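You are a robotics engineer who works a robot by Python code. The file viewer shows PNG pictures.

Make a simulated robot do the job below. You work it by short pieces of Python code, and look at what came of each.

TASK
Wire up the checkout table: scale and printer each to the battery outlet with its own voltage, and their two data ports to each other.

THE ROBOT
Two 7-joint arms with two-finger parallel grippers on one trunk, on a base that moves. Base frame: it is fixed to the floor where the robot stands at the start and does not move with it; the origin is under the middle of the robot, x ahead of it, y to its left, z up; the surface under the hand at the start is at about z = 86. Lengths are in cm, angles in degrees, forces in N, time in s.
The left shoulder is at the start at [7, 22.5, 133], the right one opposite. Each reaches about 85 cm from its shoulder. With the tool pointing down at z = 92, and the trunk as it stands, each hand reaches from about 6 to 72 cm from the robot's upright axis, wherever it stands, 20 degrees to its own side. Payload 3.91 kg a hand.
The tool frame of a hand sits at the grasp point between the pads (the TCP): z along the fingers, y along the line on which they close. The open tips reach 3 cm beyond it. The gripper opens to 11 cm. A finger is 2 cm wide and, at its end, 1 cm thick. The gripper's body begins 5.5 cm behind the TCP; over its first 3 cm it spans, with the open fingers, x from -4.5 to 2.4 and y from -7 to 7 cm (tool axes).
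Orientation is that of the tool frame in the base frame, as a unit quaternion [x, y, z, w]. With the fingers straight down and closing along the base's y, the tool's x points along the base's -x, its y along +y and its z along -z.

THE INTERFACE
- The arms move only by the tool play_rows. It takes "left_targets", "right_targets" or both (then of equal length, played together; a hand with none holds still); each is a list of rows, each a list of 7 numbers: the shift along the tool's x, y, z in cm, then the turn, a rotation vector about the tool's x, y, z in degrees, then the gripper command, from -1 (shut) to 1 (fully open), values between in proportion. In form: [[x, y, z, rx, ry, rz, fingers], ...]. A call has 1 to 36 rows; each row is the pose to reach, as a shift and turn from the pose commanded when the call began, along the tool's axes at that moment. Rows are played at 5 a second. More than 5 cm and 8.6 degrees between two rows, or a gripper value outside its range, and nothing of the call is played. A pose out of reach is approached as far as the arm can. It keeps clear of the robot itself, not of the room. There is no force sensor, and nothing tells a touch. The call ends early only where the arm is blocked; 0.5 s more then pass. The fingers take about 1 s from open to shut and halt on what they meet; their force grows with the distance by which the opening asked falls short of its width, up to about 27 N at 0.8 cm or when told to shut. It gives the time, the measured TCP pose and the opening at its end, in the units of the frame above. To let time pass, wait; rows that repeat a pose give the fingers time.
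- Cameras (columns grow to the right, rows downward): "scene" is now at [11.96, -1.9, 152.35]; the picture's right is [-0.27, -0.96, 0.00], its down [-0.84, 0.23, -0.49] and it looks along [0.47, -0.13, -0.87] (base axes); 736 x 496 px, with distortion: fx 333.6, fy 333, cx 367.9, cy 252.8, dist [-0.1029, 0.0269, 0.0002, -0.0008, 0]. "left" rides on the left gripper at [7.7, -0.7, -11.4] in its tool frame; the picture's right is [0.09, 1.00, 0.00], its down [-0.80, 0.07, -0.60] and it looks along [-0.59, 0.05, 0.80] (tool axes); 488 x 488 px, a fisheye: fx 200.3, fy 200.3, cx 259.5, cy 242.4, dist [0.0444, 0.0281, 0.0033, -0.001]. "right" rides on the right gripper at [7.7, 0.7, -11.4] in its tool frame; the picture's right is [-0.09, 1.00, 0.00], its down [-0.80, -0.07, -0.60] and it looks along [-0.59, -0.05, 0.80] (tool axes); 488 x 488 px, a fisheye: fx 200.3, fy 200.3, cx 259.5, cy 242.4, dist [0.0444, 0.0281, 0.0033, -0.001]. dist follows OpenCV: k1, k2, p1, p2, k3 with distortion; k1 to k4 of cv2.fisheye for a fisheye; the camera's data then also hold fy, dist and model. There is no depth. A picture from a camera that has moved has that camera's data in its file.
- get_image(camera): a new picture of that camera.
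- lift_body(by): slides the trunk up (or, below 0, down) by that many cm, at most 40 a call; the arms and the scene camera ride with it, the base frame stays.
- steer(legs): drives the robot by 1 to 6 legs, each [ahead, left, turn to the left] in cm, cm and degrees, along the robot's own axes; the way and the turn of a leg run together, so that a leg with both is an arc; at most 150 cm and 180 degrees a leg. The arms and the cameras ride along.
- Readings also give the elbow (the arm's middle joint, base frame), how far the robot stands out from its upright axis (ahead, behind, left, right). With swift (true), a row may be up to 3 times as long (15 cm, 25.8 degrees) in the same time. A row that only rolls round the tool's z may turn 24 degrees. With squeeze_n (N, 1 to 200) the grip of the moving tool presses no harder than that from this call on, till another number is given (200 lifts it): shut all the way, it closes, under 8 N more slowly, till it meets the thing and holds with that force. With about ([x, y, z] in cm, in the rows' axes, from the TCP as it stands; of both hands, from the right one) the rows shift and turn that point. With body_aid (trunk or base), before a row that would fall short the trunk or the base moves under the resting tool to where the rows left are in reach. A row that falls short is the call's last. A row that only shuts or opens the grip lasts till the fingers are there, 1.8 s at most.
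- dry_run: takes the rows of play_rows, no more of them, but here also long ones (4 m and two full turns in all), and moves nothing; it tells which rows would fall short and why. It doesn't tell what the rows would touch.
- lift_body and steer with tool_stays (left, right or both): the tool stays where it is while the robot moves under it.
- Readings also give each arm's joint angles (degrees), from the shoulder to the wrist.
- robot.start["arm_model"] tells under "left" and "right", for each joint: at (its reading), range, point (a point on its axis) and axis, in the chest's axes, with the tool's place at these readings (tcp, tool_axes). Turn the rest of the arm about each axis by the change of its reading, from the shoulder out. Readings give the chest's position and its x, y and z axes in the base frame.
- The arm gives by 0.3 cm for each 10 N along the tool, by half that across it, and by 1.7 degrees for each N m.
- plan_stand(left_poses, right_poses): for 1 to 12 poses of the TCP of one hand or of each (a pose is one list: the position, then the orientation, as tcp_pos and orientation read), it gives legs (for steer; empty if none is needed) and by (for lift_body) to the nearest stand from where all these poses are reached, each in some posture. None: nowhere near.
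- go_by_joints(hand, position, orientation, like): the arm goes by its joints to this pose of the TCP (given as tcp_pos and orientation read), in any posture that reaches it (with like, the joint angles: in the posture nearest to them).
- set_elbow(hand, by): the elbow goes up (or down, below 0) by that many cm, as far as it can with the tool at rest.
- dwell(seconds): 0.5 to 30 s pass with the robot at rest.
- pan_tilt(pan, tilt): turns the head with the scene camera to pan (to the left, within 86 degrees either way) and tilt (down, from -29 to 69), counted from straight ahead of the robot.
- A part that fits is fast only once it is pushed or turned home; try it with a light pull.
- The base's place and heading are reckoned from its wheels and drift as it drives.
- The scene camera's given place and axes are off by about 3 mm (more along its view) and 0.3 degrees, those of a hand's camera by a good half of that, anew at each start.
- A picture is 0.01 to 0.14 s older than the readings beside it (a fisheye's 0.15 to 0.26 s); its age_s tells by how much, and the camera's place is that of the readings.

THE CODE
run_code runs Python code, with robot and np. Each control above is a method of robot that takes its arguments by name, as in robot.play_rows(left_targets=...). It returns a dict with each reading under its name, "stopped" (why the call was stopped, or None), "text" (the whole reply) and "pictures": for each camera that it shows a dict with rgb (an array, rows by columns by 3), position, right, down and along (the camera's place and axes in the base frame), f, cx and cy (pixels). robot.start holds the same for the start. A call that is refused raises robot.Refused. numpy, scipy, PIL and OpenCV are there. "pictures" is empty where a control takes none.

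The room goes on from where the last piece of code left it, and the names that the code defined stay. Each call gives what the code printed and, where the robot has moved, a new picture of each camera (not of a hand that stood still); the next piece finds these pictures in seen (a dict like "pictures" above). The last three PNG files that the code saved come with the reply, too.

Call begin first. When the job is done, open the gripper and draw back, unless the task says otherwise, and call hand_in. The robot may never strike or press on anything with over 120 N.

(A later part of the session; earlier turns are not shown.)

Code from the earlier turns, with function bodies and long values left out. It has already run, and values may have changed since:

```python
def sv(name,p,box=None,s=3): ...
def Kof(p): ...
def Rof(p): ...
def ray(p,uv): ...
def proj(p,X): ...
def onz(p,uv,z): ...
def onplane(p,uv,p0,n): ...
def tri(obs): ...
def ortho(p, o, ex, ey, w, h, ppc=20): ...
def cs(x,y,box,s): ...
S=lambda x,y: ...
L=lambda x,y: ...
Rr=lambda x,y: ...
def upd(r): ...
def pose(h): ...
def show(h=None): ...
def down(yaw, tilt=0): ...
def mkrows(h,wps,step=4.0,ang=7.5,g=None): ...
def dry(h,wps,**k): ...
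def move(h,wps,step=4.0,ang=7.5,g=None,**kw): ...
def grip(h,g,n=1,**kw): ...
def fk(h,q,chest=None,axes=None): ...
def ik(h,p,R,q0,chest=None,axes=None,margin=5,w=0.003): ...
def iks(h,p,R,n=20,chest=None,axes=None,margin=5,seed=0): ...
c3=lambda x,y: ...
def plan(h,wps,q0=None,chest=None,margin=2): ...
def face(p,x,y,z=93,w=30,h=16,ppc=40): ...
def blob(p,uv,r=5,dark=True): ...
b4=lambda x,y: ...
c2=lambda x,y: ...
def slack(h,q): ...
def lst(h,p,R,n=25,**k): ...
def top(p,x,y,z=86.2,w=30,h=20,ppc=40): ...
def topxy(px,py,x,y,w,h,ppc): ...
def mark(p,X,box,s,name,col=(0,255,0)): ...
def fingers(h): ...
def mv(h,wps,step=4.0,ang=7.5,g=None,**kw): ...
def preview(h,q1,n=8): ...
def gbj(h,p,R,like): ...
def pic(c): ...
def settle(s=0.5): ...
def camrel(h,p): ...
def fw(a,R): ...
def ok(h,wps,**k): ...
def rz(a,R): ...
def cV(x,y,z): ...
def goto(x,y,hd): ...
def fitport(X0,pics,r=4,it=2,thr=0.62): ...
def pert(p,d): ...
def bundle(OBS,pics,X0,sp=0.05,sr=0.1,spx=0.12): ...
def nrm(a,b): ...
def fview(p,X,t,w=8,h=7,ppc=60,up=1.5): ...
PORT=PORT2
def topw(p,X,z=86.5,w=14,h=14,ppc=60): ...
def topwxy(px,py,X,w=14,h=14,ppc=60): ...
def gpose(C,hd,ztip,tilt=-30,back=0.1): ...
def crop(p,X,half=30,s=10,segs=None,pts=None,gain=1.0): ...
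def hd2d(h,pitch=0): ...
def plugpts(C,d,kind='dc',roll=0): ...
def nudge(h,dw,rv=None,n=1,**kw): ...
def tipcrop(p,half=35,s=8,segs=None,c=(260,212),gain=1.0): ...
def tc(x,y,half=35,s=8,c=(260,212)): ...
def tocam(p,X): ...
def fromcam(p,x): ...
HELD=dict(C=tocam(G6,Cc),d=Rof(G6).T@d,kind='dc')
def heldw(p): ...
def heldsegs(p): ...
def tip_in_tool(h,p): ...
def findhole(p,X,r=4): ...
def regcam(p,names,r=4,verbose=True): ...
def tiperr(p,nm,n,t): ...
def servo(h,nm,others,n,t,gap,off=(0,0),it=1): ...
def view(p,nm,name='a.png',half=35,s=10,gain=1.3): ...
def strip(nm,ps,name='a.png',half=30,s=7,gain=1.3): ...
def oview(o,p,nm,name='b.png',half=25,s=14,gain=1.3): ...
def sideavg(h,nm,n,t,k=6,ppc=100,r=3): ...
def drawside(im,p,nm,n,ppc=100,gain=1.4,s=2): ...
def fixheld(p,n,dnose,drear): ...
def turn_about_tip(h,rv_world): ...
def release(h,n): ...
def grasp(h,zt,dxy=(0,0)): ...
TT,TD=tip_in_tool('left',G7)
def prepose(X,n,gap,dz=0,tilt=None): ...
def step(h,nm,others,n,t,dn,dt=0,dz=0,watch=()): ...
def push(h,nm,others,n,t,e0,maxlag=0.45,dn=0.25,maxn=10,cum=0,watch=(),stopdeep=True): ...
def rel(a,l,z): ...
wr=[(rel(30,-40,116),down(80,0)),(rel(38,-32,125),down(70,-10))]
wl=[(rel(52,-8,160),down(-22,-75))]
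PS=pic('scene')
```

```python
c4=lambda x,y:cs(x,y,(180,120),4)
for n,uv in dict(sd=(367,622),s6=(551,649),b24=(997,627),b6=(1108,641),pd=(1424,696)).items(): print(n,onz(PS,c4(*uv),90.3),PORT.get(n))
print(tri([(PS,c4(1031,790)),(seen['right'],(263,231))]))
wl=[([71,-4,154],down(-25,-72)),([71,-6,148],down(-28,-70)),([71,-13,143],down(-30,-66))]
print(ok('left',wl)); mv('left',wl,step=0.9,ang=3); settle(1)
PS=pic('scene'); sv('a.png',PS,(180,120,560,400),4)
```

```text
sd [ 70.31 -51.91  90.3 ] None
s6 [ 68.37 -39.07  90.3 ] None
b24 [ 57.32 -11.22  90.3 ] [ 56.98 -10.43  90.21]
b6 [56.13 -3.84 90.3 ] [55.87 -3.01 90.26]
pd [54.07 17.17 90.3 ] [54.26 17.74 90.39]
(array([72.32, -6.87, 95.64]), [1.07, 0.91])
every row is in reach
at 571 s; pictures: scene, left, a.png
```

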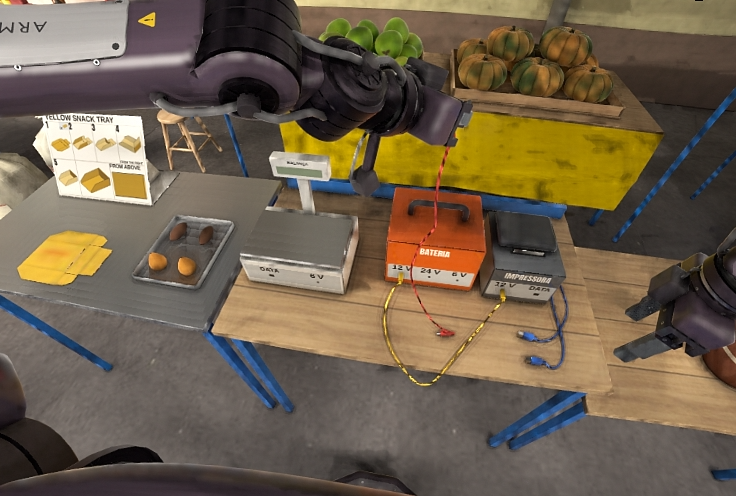

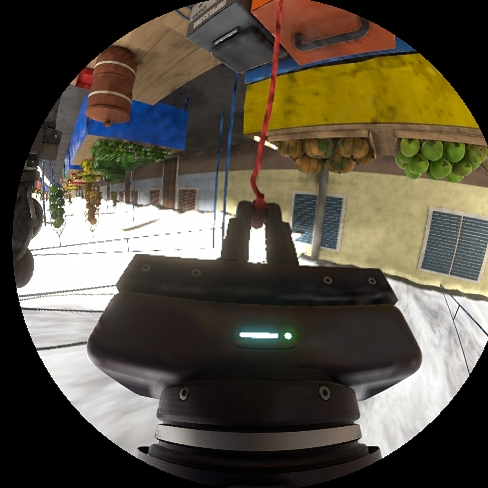

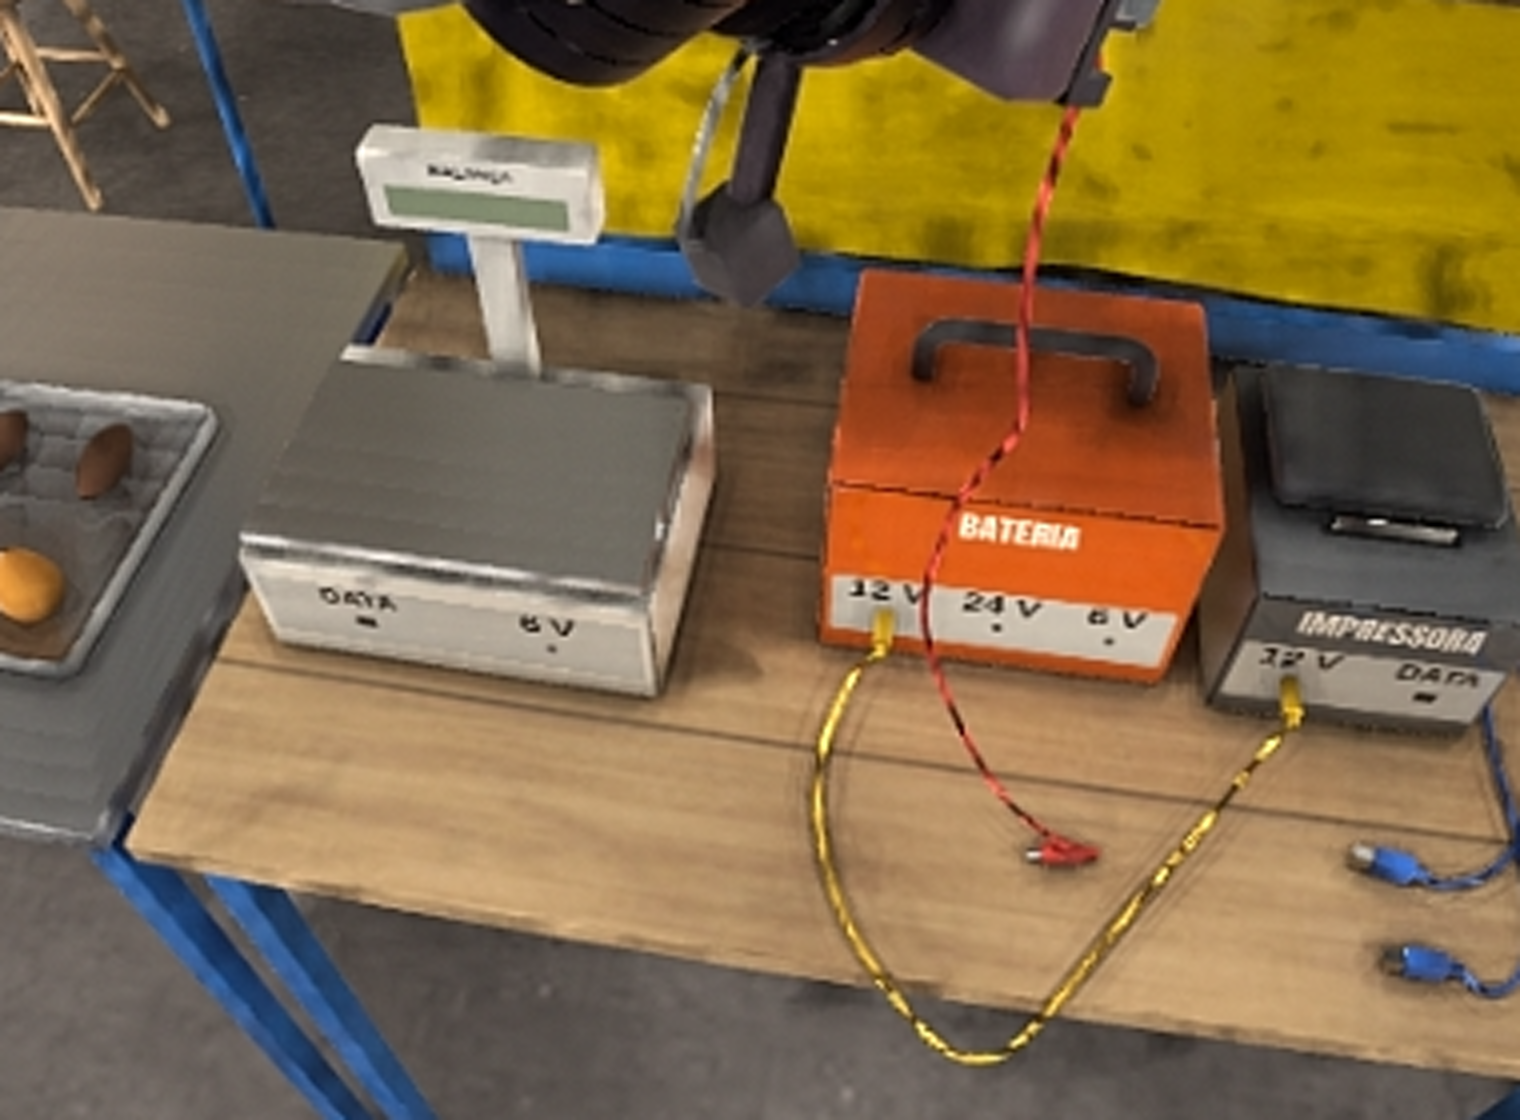

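```python
wl=[([70,-2,150],down(-25,-72)),([69.5,3,152],down(-25,-72))]
mv('left',wl,step=0.9,ang=3); settle(3)
wl=[([69.5,1,149.7],down(-25,-72)),([69.5,-9,148.5],down(-25,-72)),([70,-16,145],down(-25,-70))]
mv('left',wl,step=0.9,ang=3); settle(1)
PS=pic('scene'); sv('a.png',PS,(180,120,560,400),4)
```

```text
at 586 s; pictures: scene, left, a.png
```

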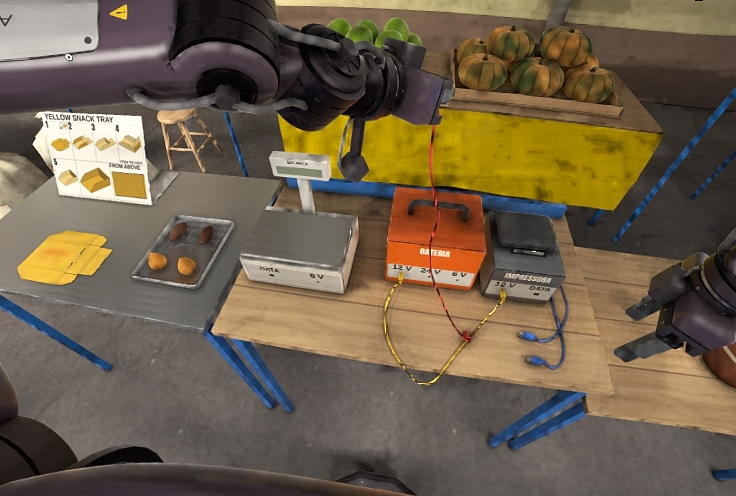

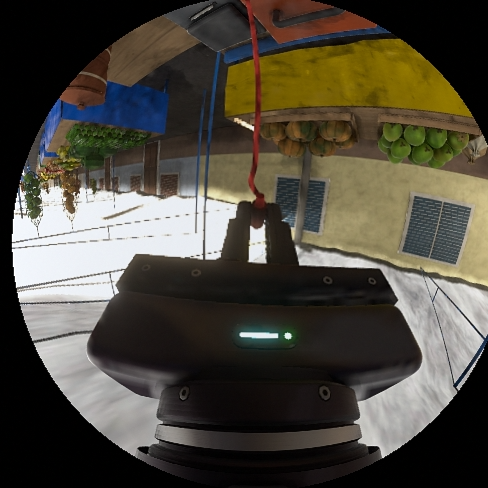

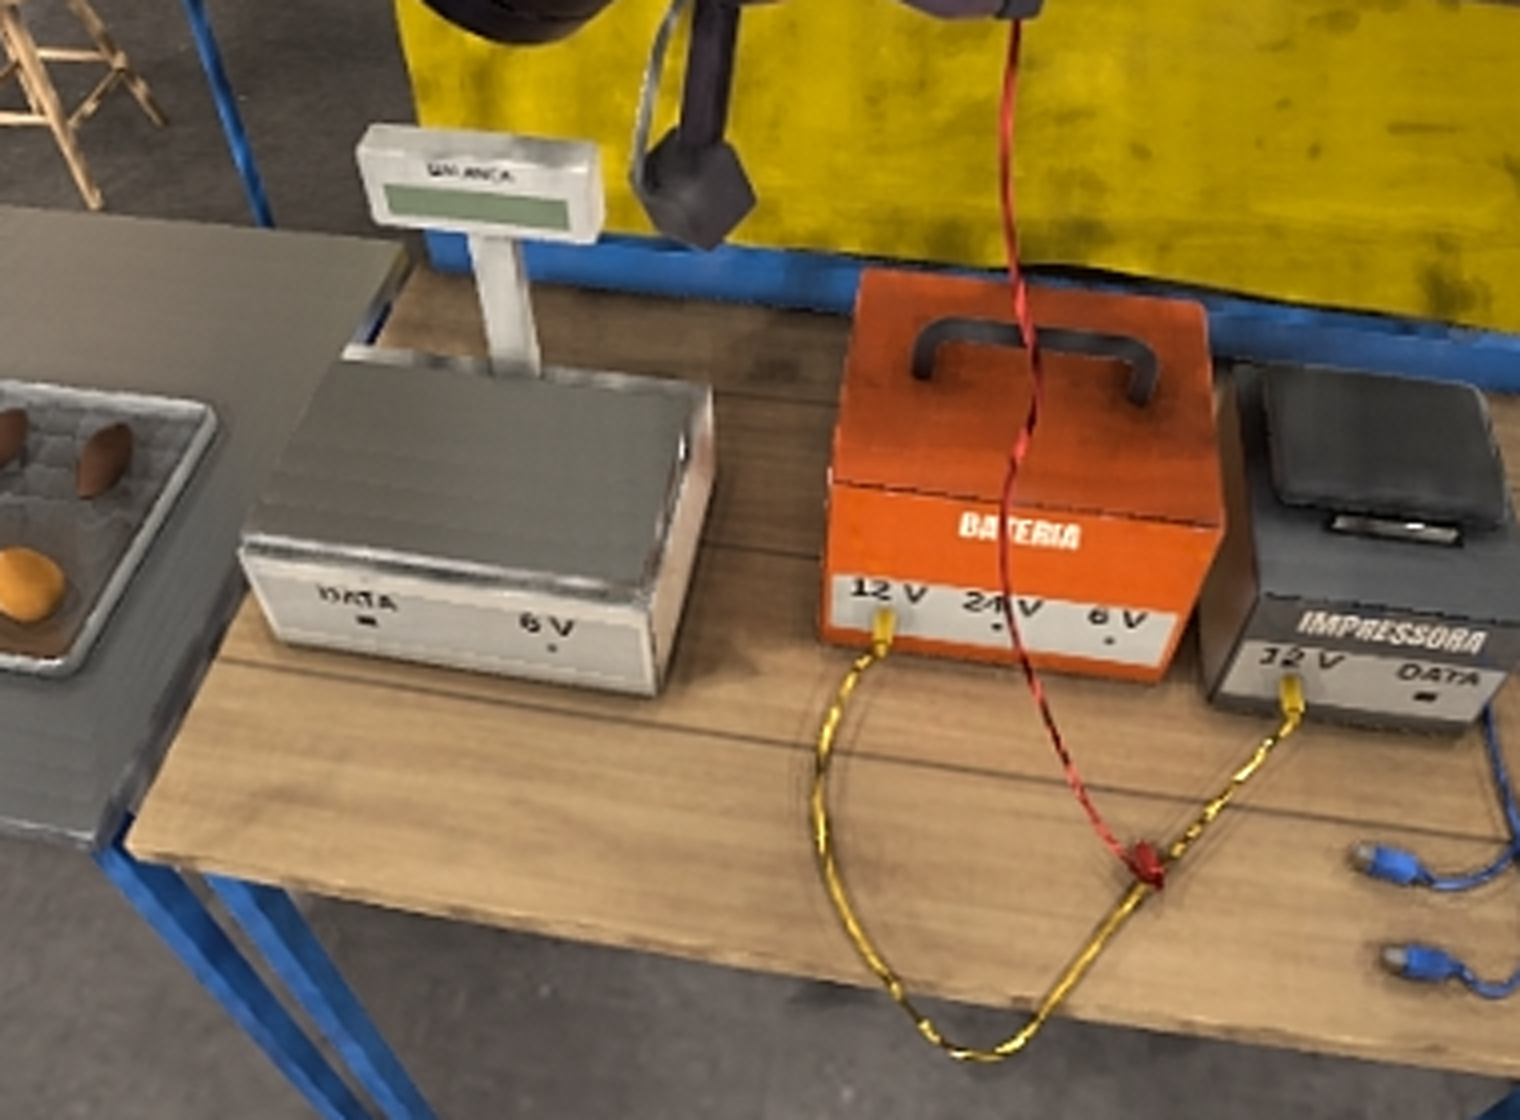

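```python
wl=[([70,-24,144],down(-20,-68)),([71,-31,141],down(-15,-65))]
mv('left',wl,step=0.9,ang=3); settle(1)
PS=pic('scene'); sv('a.png',PS,(180,120,560,400),4)
```

```text
at 593 s; pictures: scene, left, a.png
```

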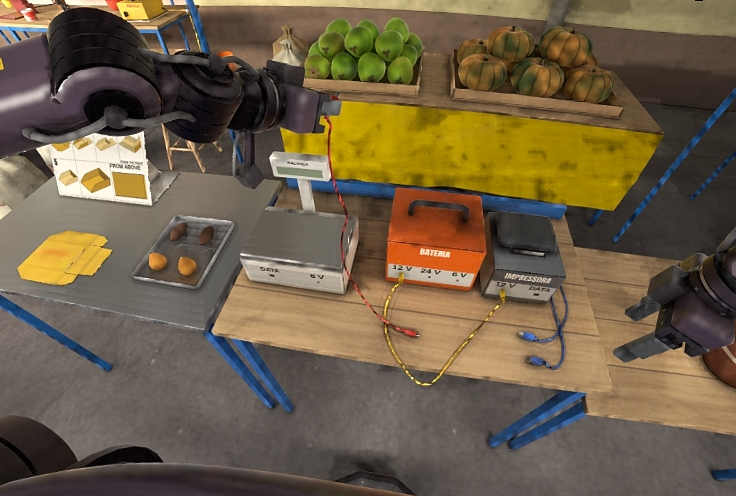

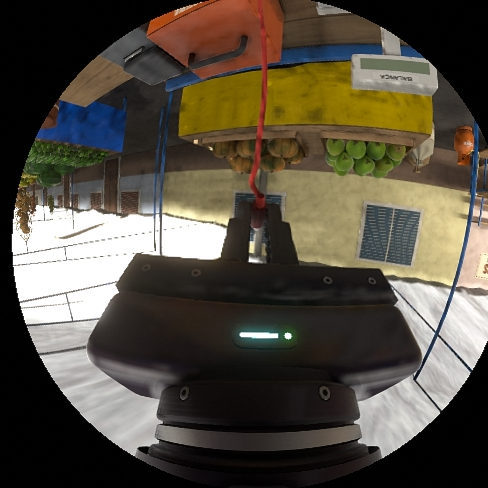

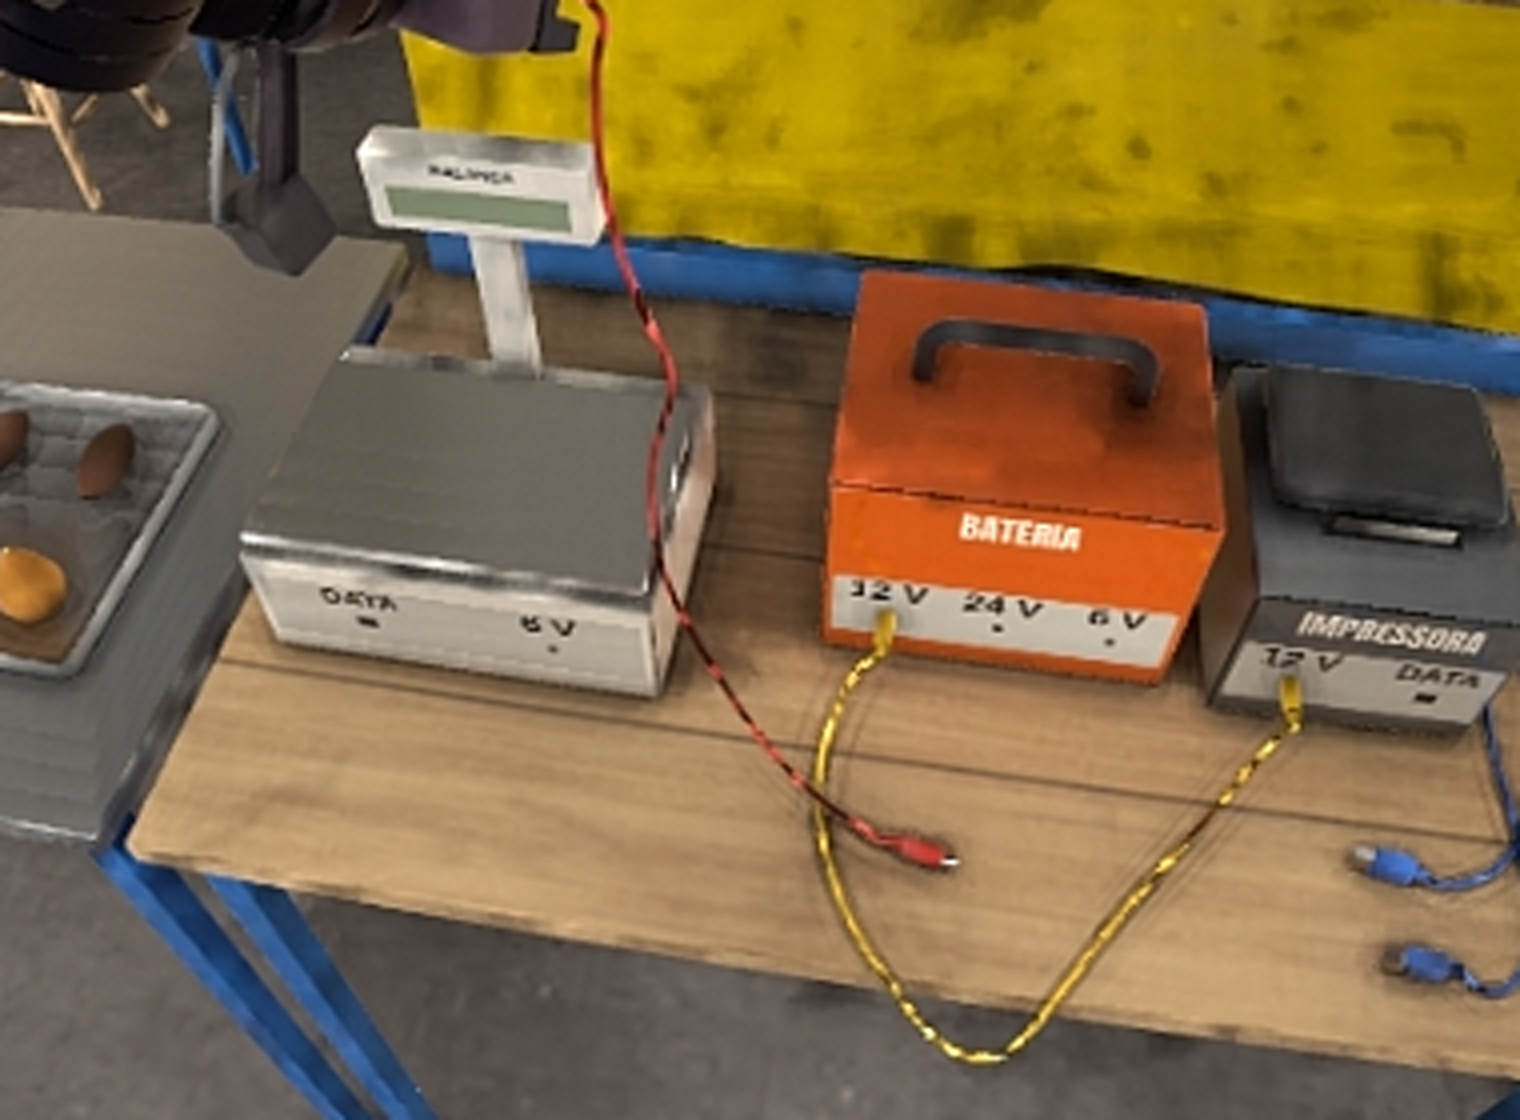

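```python
wl=[([73,-34,133],down(-10,-58)),([76,-39,120],down(-5,-48))]
print(ok('left',wl)); mv('left',wl,step=1.0,ang=3); settle(1)
PS=pic('scene'); sv('a.png',PS,(180,120,560,400),4)
```

```text
every row is in reach
at 600 s; pictures: scene, left, a.png
```

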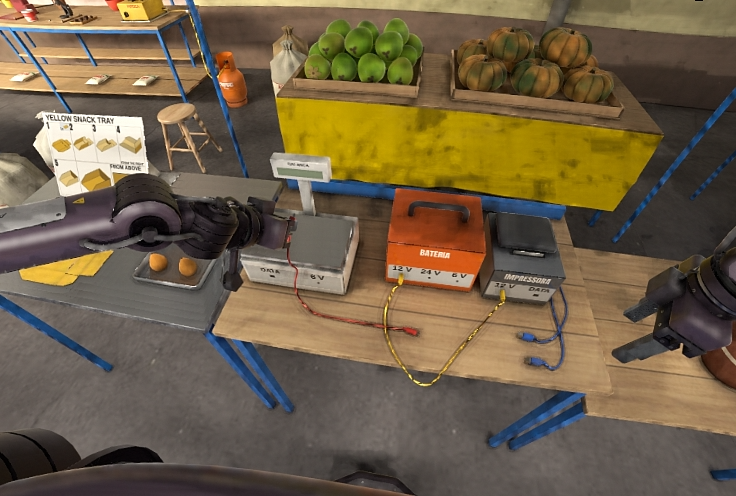

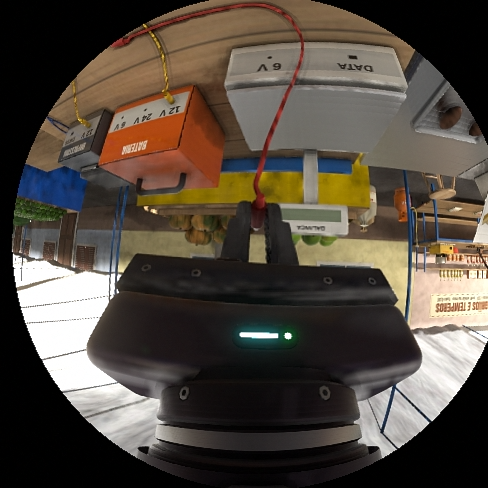

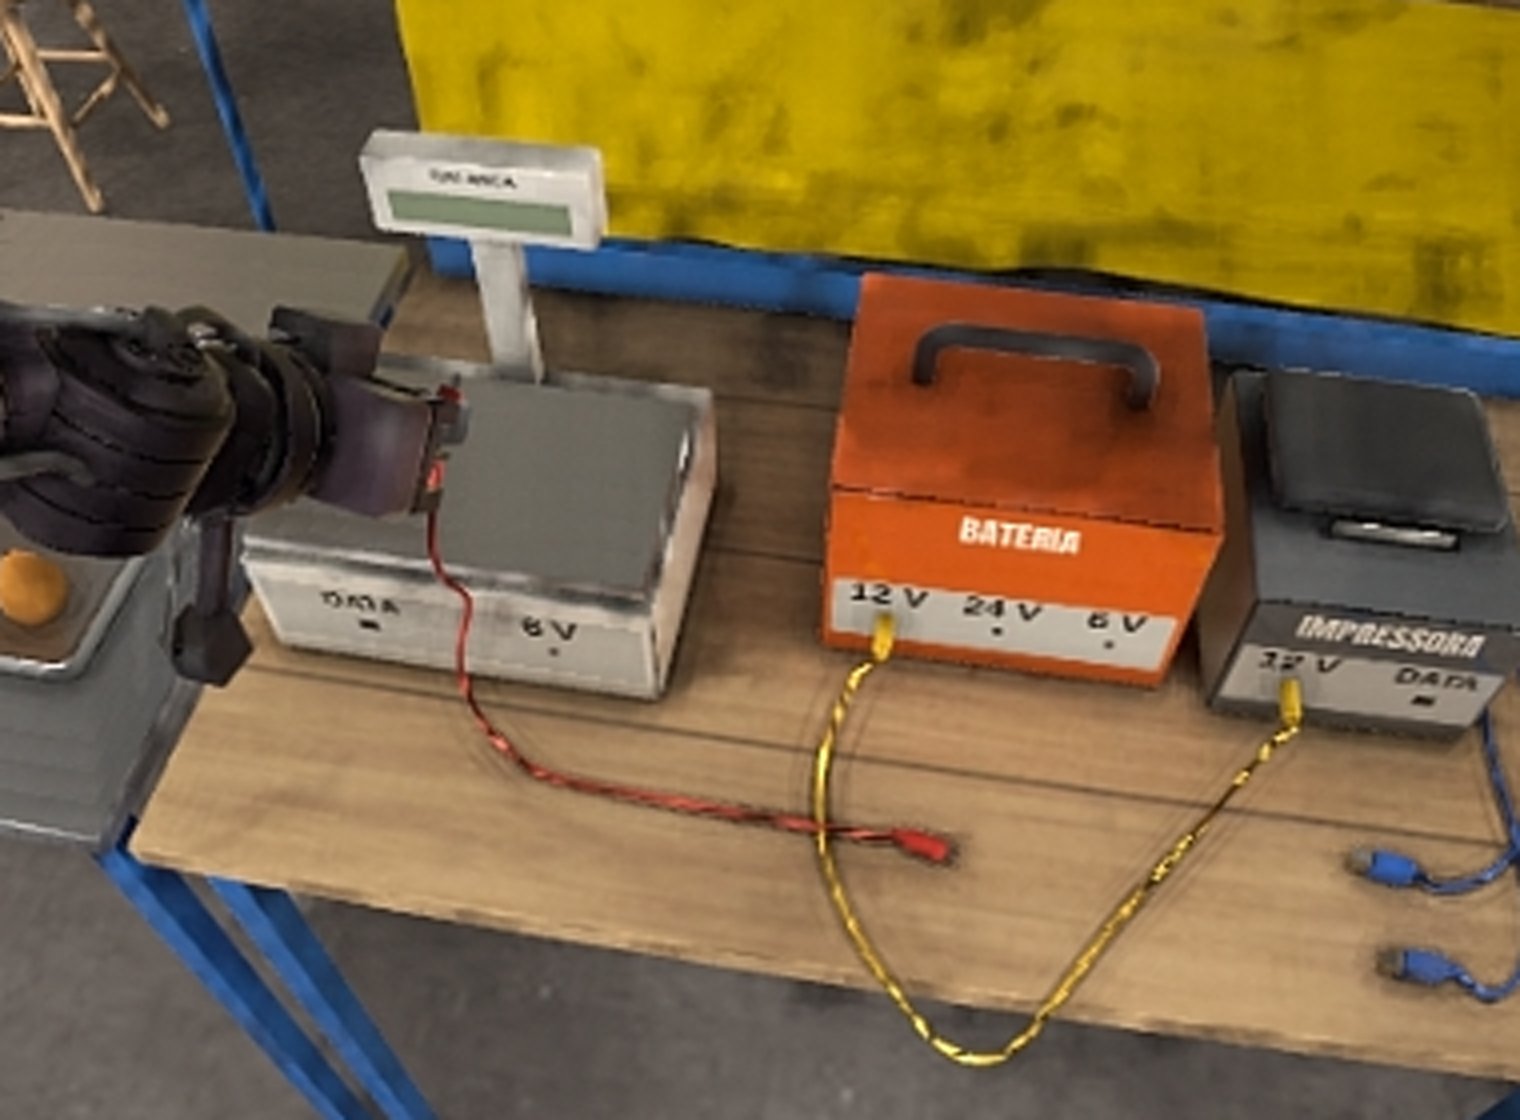

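```python
import inspect
show('left'); show('right')
p=pic('scene'); sv('s.png',p)
pl=pic('left'); sv('l.png',pl)
```

```text
left [ 76.12 -38.97 120.01] x [ 0.66 -0.05 -0.75] z [-0.74  0.06 -0.67] w 1.12 q [109.1, 75.9, -122.1, 125.5, -32.1, -28.3, 111.7] elb [116.6, -60.05, 144.85]
base [125.24, -7.11, -172.0] chest [124.6, -7.36, 143.03] out [56.1, 26.5, 58.5, 58.0] t 600.0
right [ 82.78  18.38 124.97] x [ 0.34  0.93 -0.17] z [-0.06 -0.16 -0.98] w 6.59 q [-7.0, 112.9, 12.7, 127.5, -69.0, 23.6, 75.6] elb [107.38, 40.6, 154.88]
base [125.24, -7.11, -172.0] chest [124.6, -7.36, 143.03] out [56.1, 26.5, 58.5, 58.0] t 600.0
at 600 s; pictures: l.png
```

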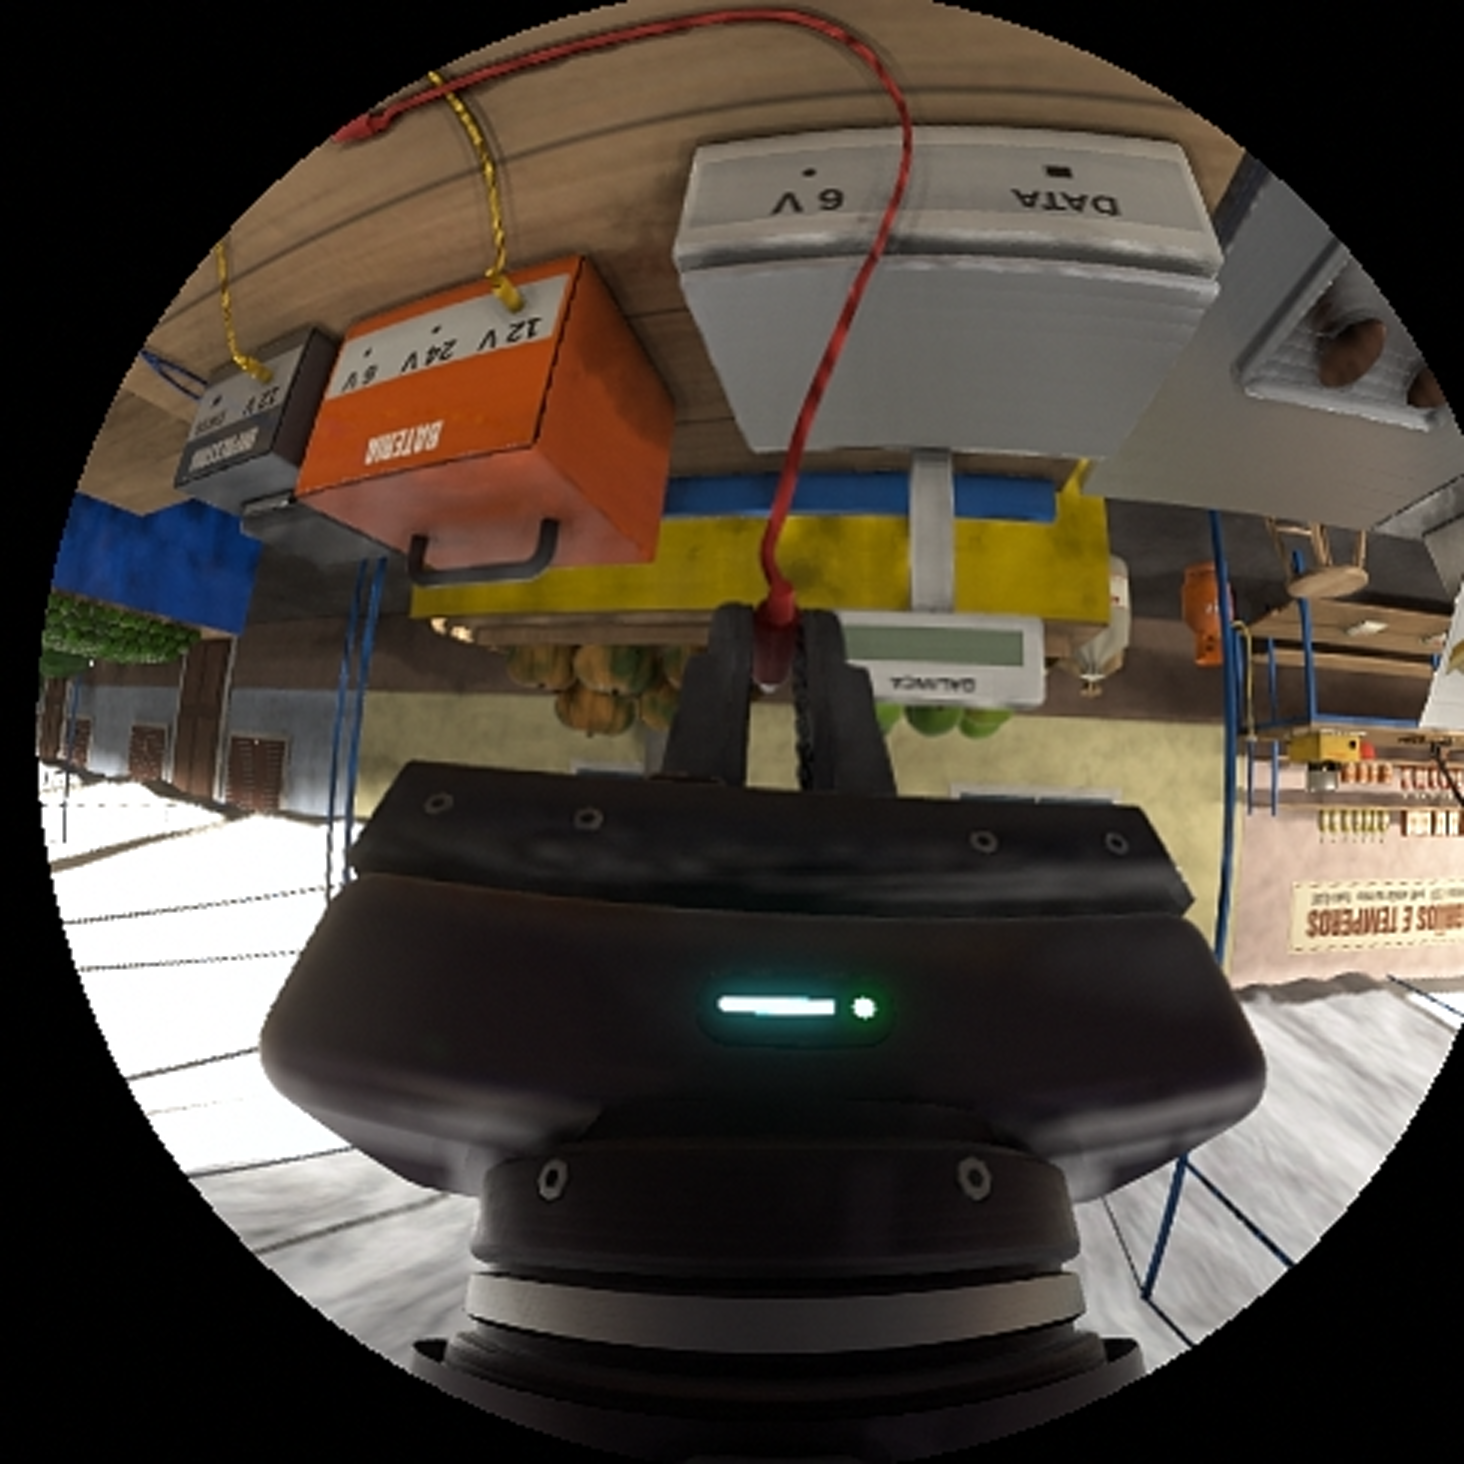

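```python
sv('s.png',p,s=2)
S1=pl
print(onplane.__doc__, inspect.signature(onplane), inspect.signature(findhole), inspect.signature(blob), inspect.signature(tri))
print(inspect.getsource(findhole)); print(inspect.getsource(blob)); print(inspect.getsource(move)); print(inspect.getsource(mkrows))
print(blob(pl,np.array([809/3,173/3]),4), blob(pl,np.array([1058/3,172/3]),8))
print(proj(pl,[68.4,-39.1,90.3]),proj(pl,[70.3,-51.9,90.3]), TT,TD,HELD)
```

```text
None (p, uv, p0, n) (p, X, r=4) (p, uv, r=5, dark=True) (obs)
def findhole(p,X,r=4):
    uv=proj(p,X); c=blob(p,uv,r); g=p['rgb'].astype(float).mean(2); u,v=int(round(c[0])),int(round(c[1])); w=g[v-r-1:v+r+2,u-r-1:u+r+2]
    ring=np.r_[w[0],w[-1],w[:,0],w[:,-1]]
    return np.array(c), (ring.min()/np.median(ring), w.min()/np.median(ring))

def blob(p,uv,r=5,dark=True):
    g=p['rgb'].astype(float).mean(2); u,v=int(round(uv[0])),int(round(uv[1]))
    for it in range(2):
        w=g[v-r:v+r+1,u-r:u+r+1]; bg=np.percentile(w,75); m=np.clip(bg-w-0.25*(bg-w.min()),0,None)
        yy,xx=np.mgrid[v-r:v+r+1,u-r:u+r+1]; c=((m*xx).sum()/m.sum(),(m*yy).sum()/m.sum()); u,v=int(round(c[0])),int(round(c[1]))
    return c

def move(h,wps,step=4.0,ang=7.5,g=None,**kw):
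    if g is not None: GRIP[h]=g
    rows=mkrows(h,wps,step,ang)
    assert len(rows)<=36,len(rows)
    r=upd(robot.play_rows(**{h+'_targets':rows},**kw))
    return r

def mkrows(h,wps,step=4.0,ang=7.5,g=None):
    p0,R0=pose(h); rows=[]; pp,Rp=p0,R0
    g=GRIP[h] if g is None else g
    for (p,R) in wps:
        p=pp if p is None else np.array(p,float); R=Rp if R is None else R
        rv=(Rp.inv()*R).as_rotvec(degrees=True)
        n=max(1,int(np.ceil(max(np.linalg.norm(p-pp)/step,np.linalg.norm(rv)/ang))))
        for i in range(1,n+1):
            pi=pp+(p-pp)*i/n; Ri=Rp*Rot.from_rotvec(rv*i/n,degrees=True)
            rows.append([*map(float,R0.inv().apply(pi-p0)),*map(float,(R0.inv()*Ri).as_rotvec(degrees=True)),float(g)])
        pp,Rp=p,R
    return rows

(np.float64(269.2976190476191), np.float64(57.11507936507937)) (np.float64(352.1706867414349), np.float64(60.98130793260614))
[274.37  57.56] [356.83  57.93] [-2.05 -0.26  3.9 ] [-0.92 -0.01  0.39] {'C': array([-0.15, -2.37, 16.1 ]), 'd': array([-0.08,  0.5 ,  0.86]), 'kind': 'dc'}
at 600 s; pictures: s.png
```

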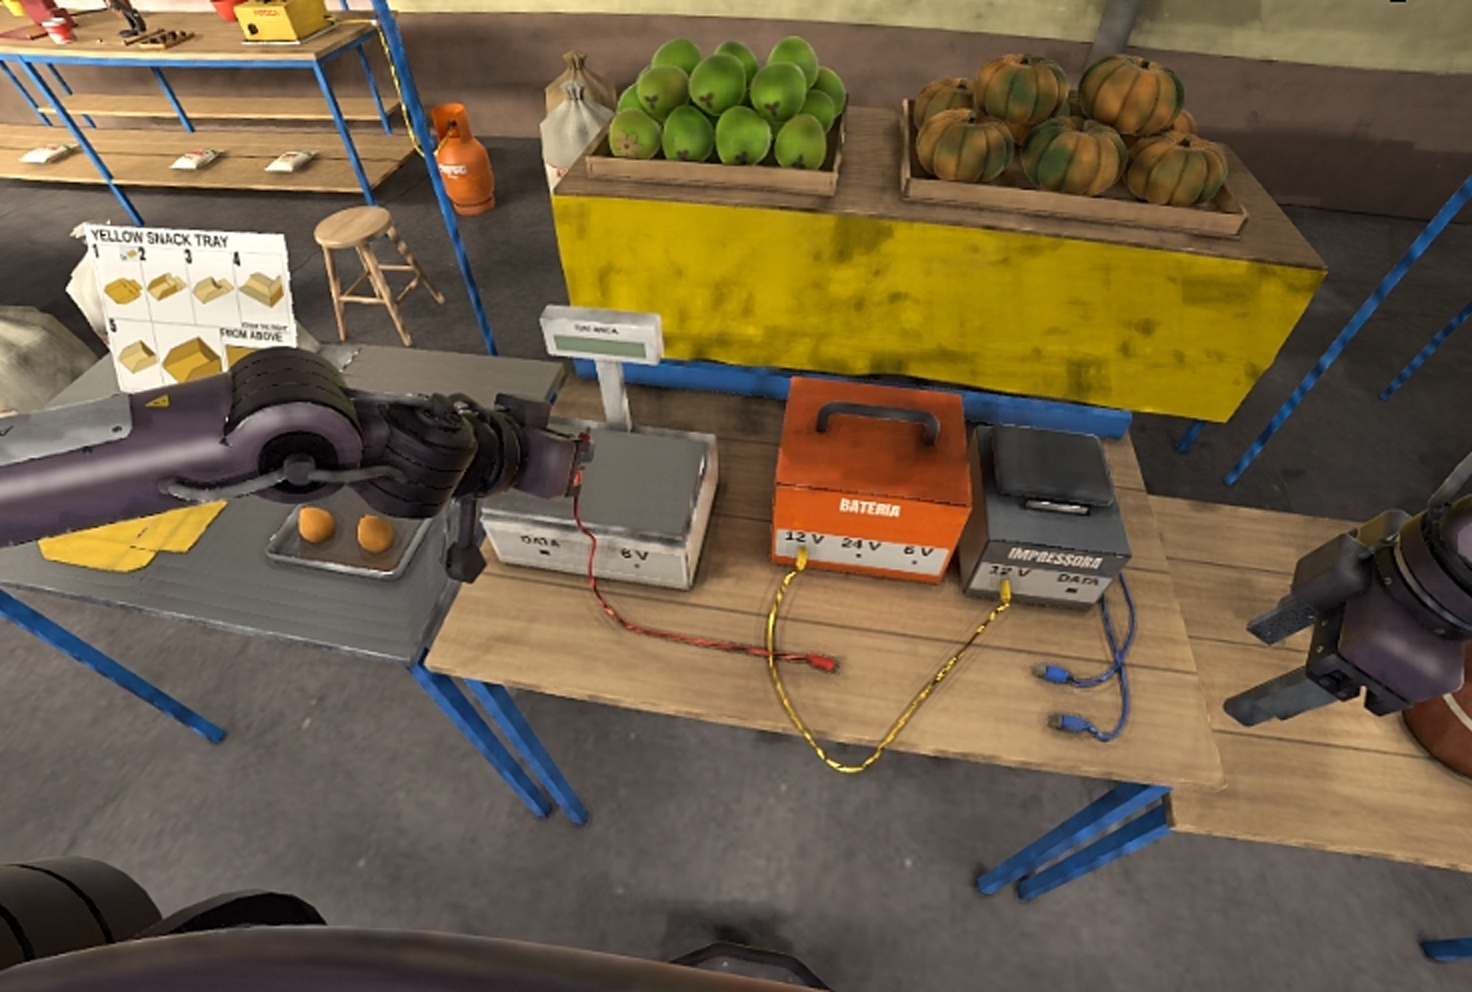

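```python
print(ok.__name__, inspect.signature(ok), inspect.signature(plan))
mv('left',[((77,-41,110),down(2,-38))],step=2.5,ang=5); settle(); show('left')
S2=pic('left'); p=pic('scene'); sv('s.png',p,(180,150,620,420),3); sv('l.png',S2,s=2)
```

```text
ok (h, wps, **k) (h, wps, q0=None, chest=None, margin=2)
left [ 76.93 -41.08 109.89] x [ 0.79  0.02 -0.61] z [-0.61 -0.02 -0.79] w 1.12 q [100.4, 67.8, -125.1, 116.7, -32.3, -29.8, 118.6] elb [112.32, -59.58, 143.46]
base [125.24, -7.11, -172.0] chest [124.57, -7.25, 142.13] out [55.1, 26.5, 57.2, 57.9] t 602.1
at 602 s; pictures: scene, left, s.png, l.png
```

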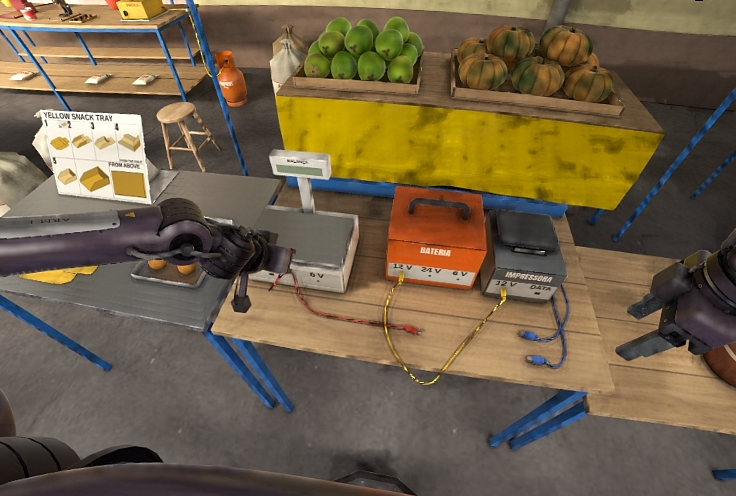

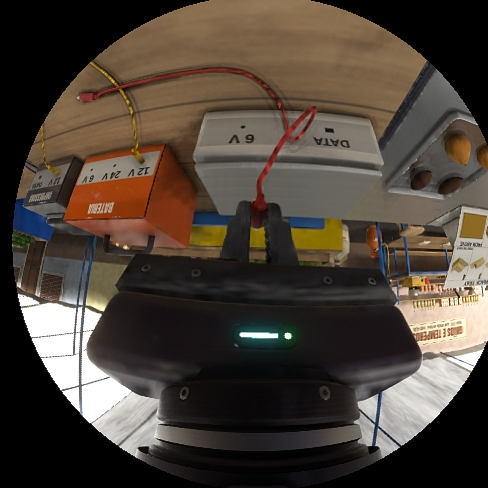

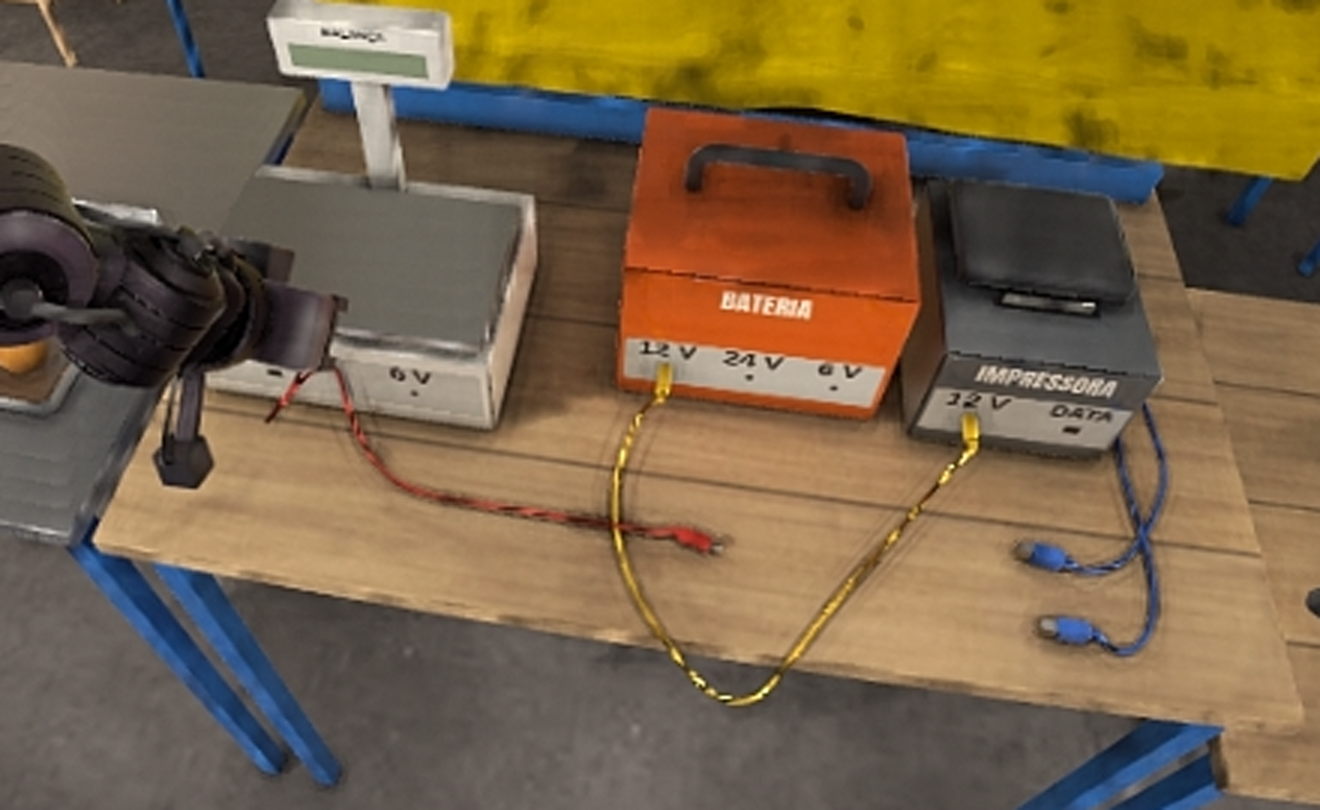

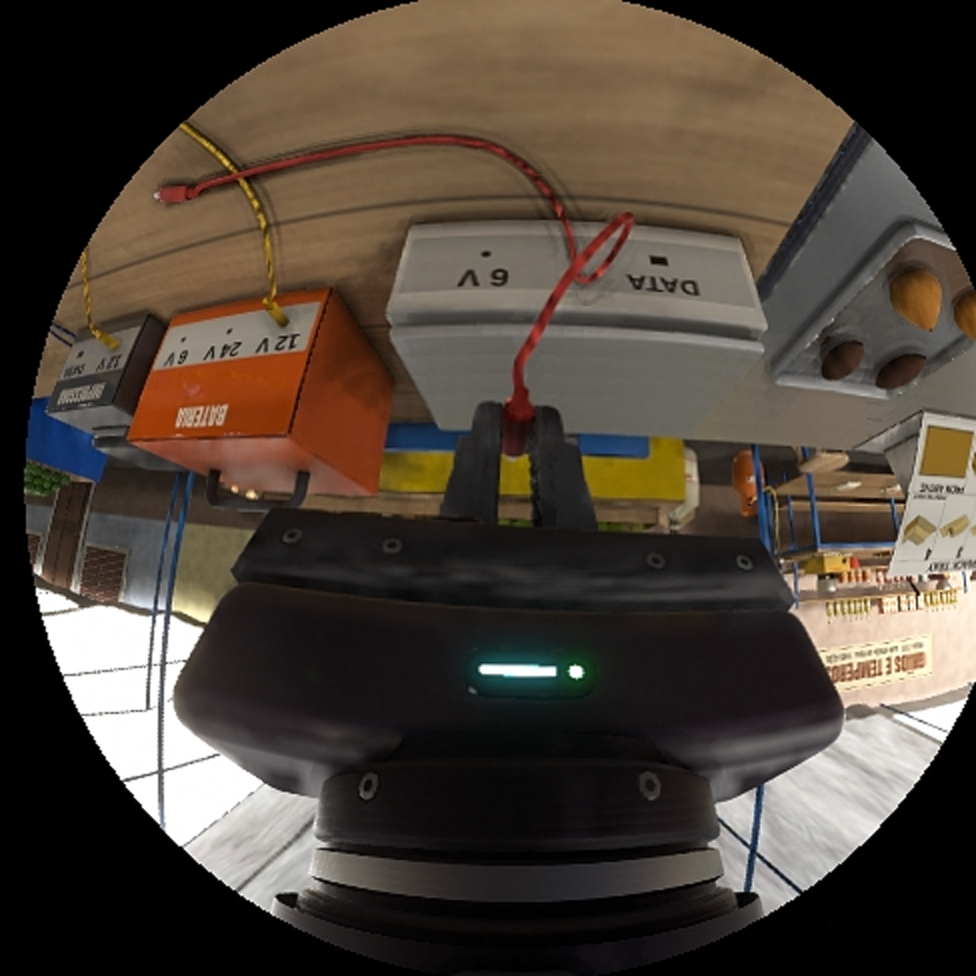

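```python
mv('left',[((81,-46,103),down(8.4,-28))],step=2.5,ang=5); settle(); show('left')
S3=pic('left'); p=pic('scene'); sv('s.png',p,(180,150,620,420),3); sv('l.png',S3,s=2)
```

```text
left [ 80.99 -45.78 102.99] x [ 0.87  0.13 -0.47] z [-0.47 -0.06 -0.88] w 1.12 q [91.7, 69.6, -124.1, 110.1, -34.1, -25.9, 119.8] elb [113.43, -59.41, 141.57]
base [125.24, -7.11, -172.0] chest [124.6, -7.27, 142.11] out [51.4, 26.5, 57.5, 57.8] t 604.5
at 605 s; pictures: scene, left, s.png, l.png
```

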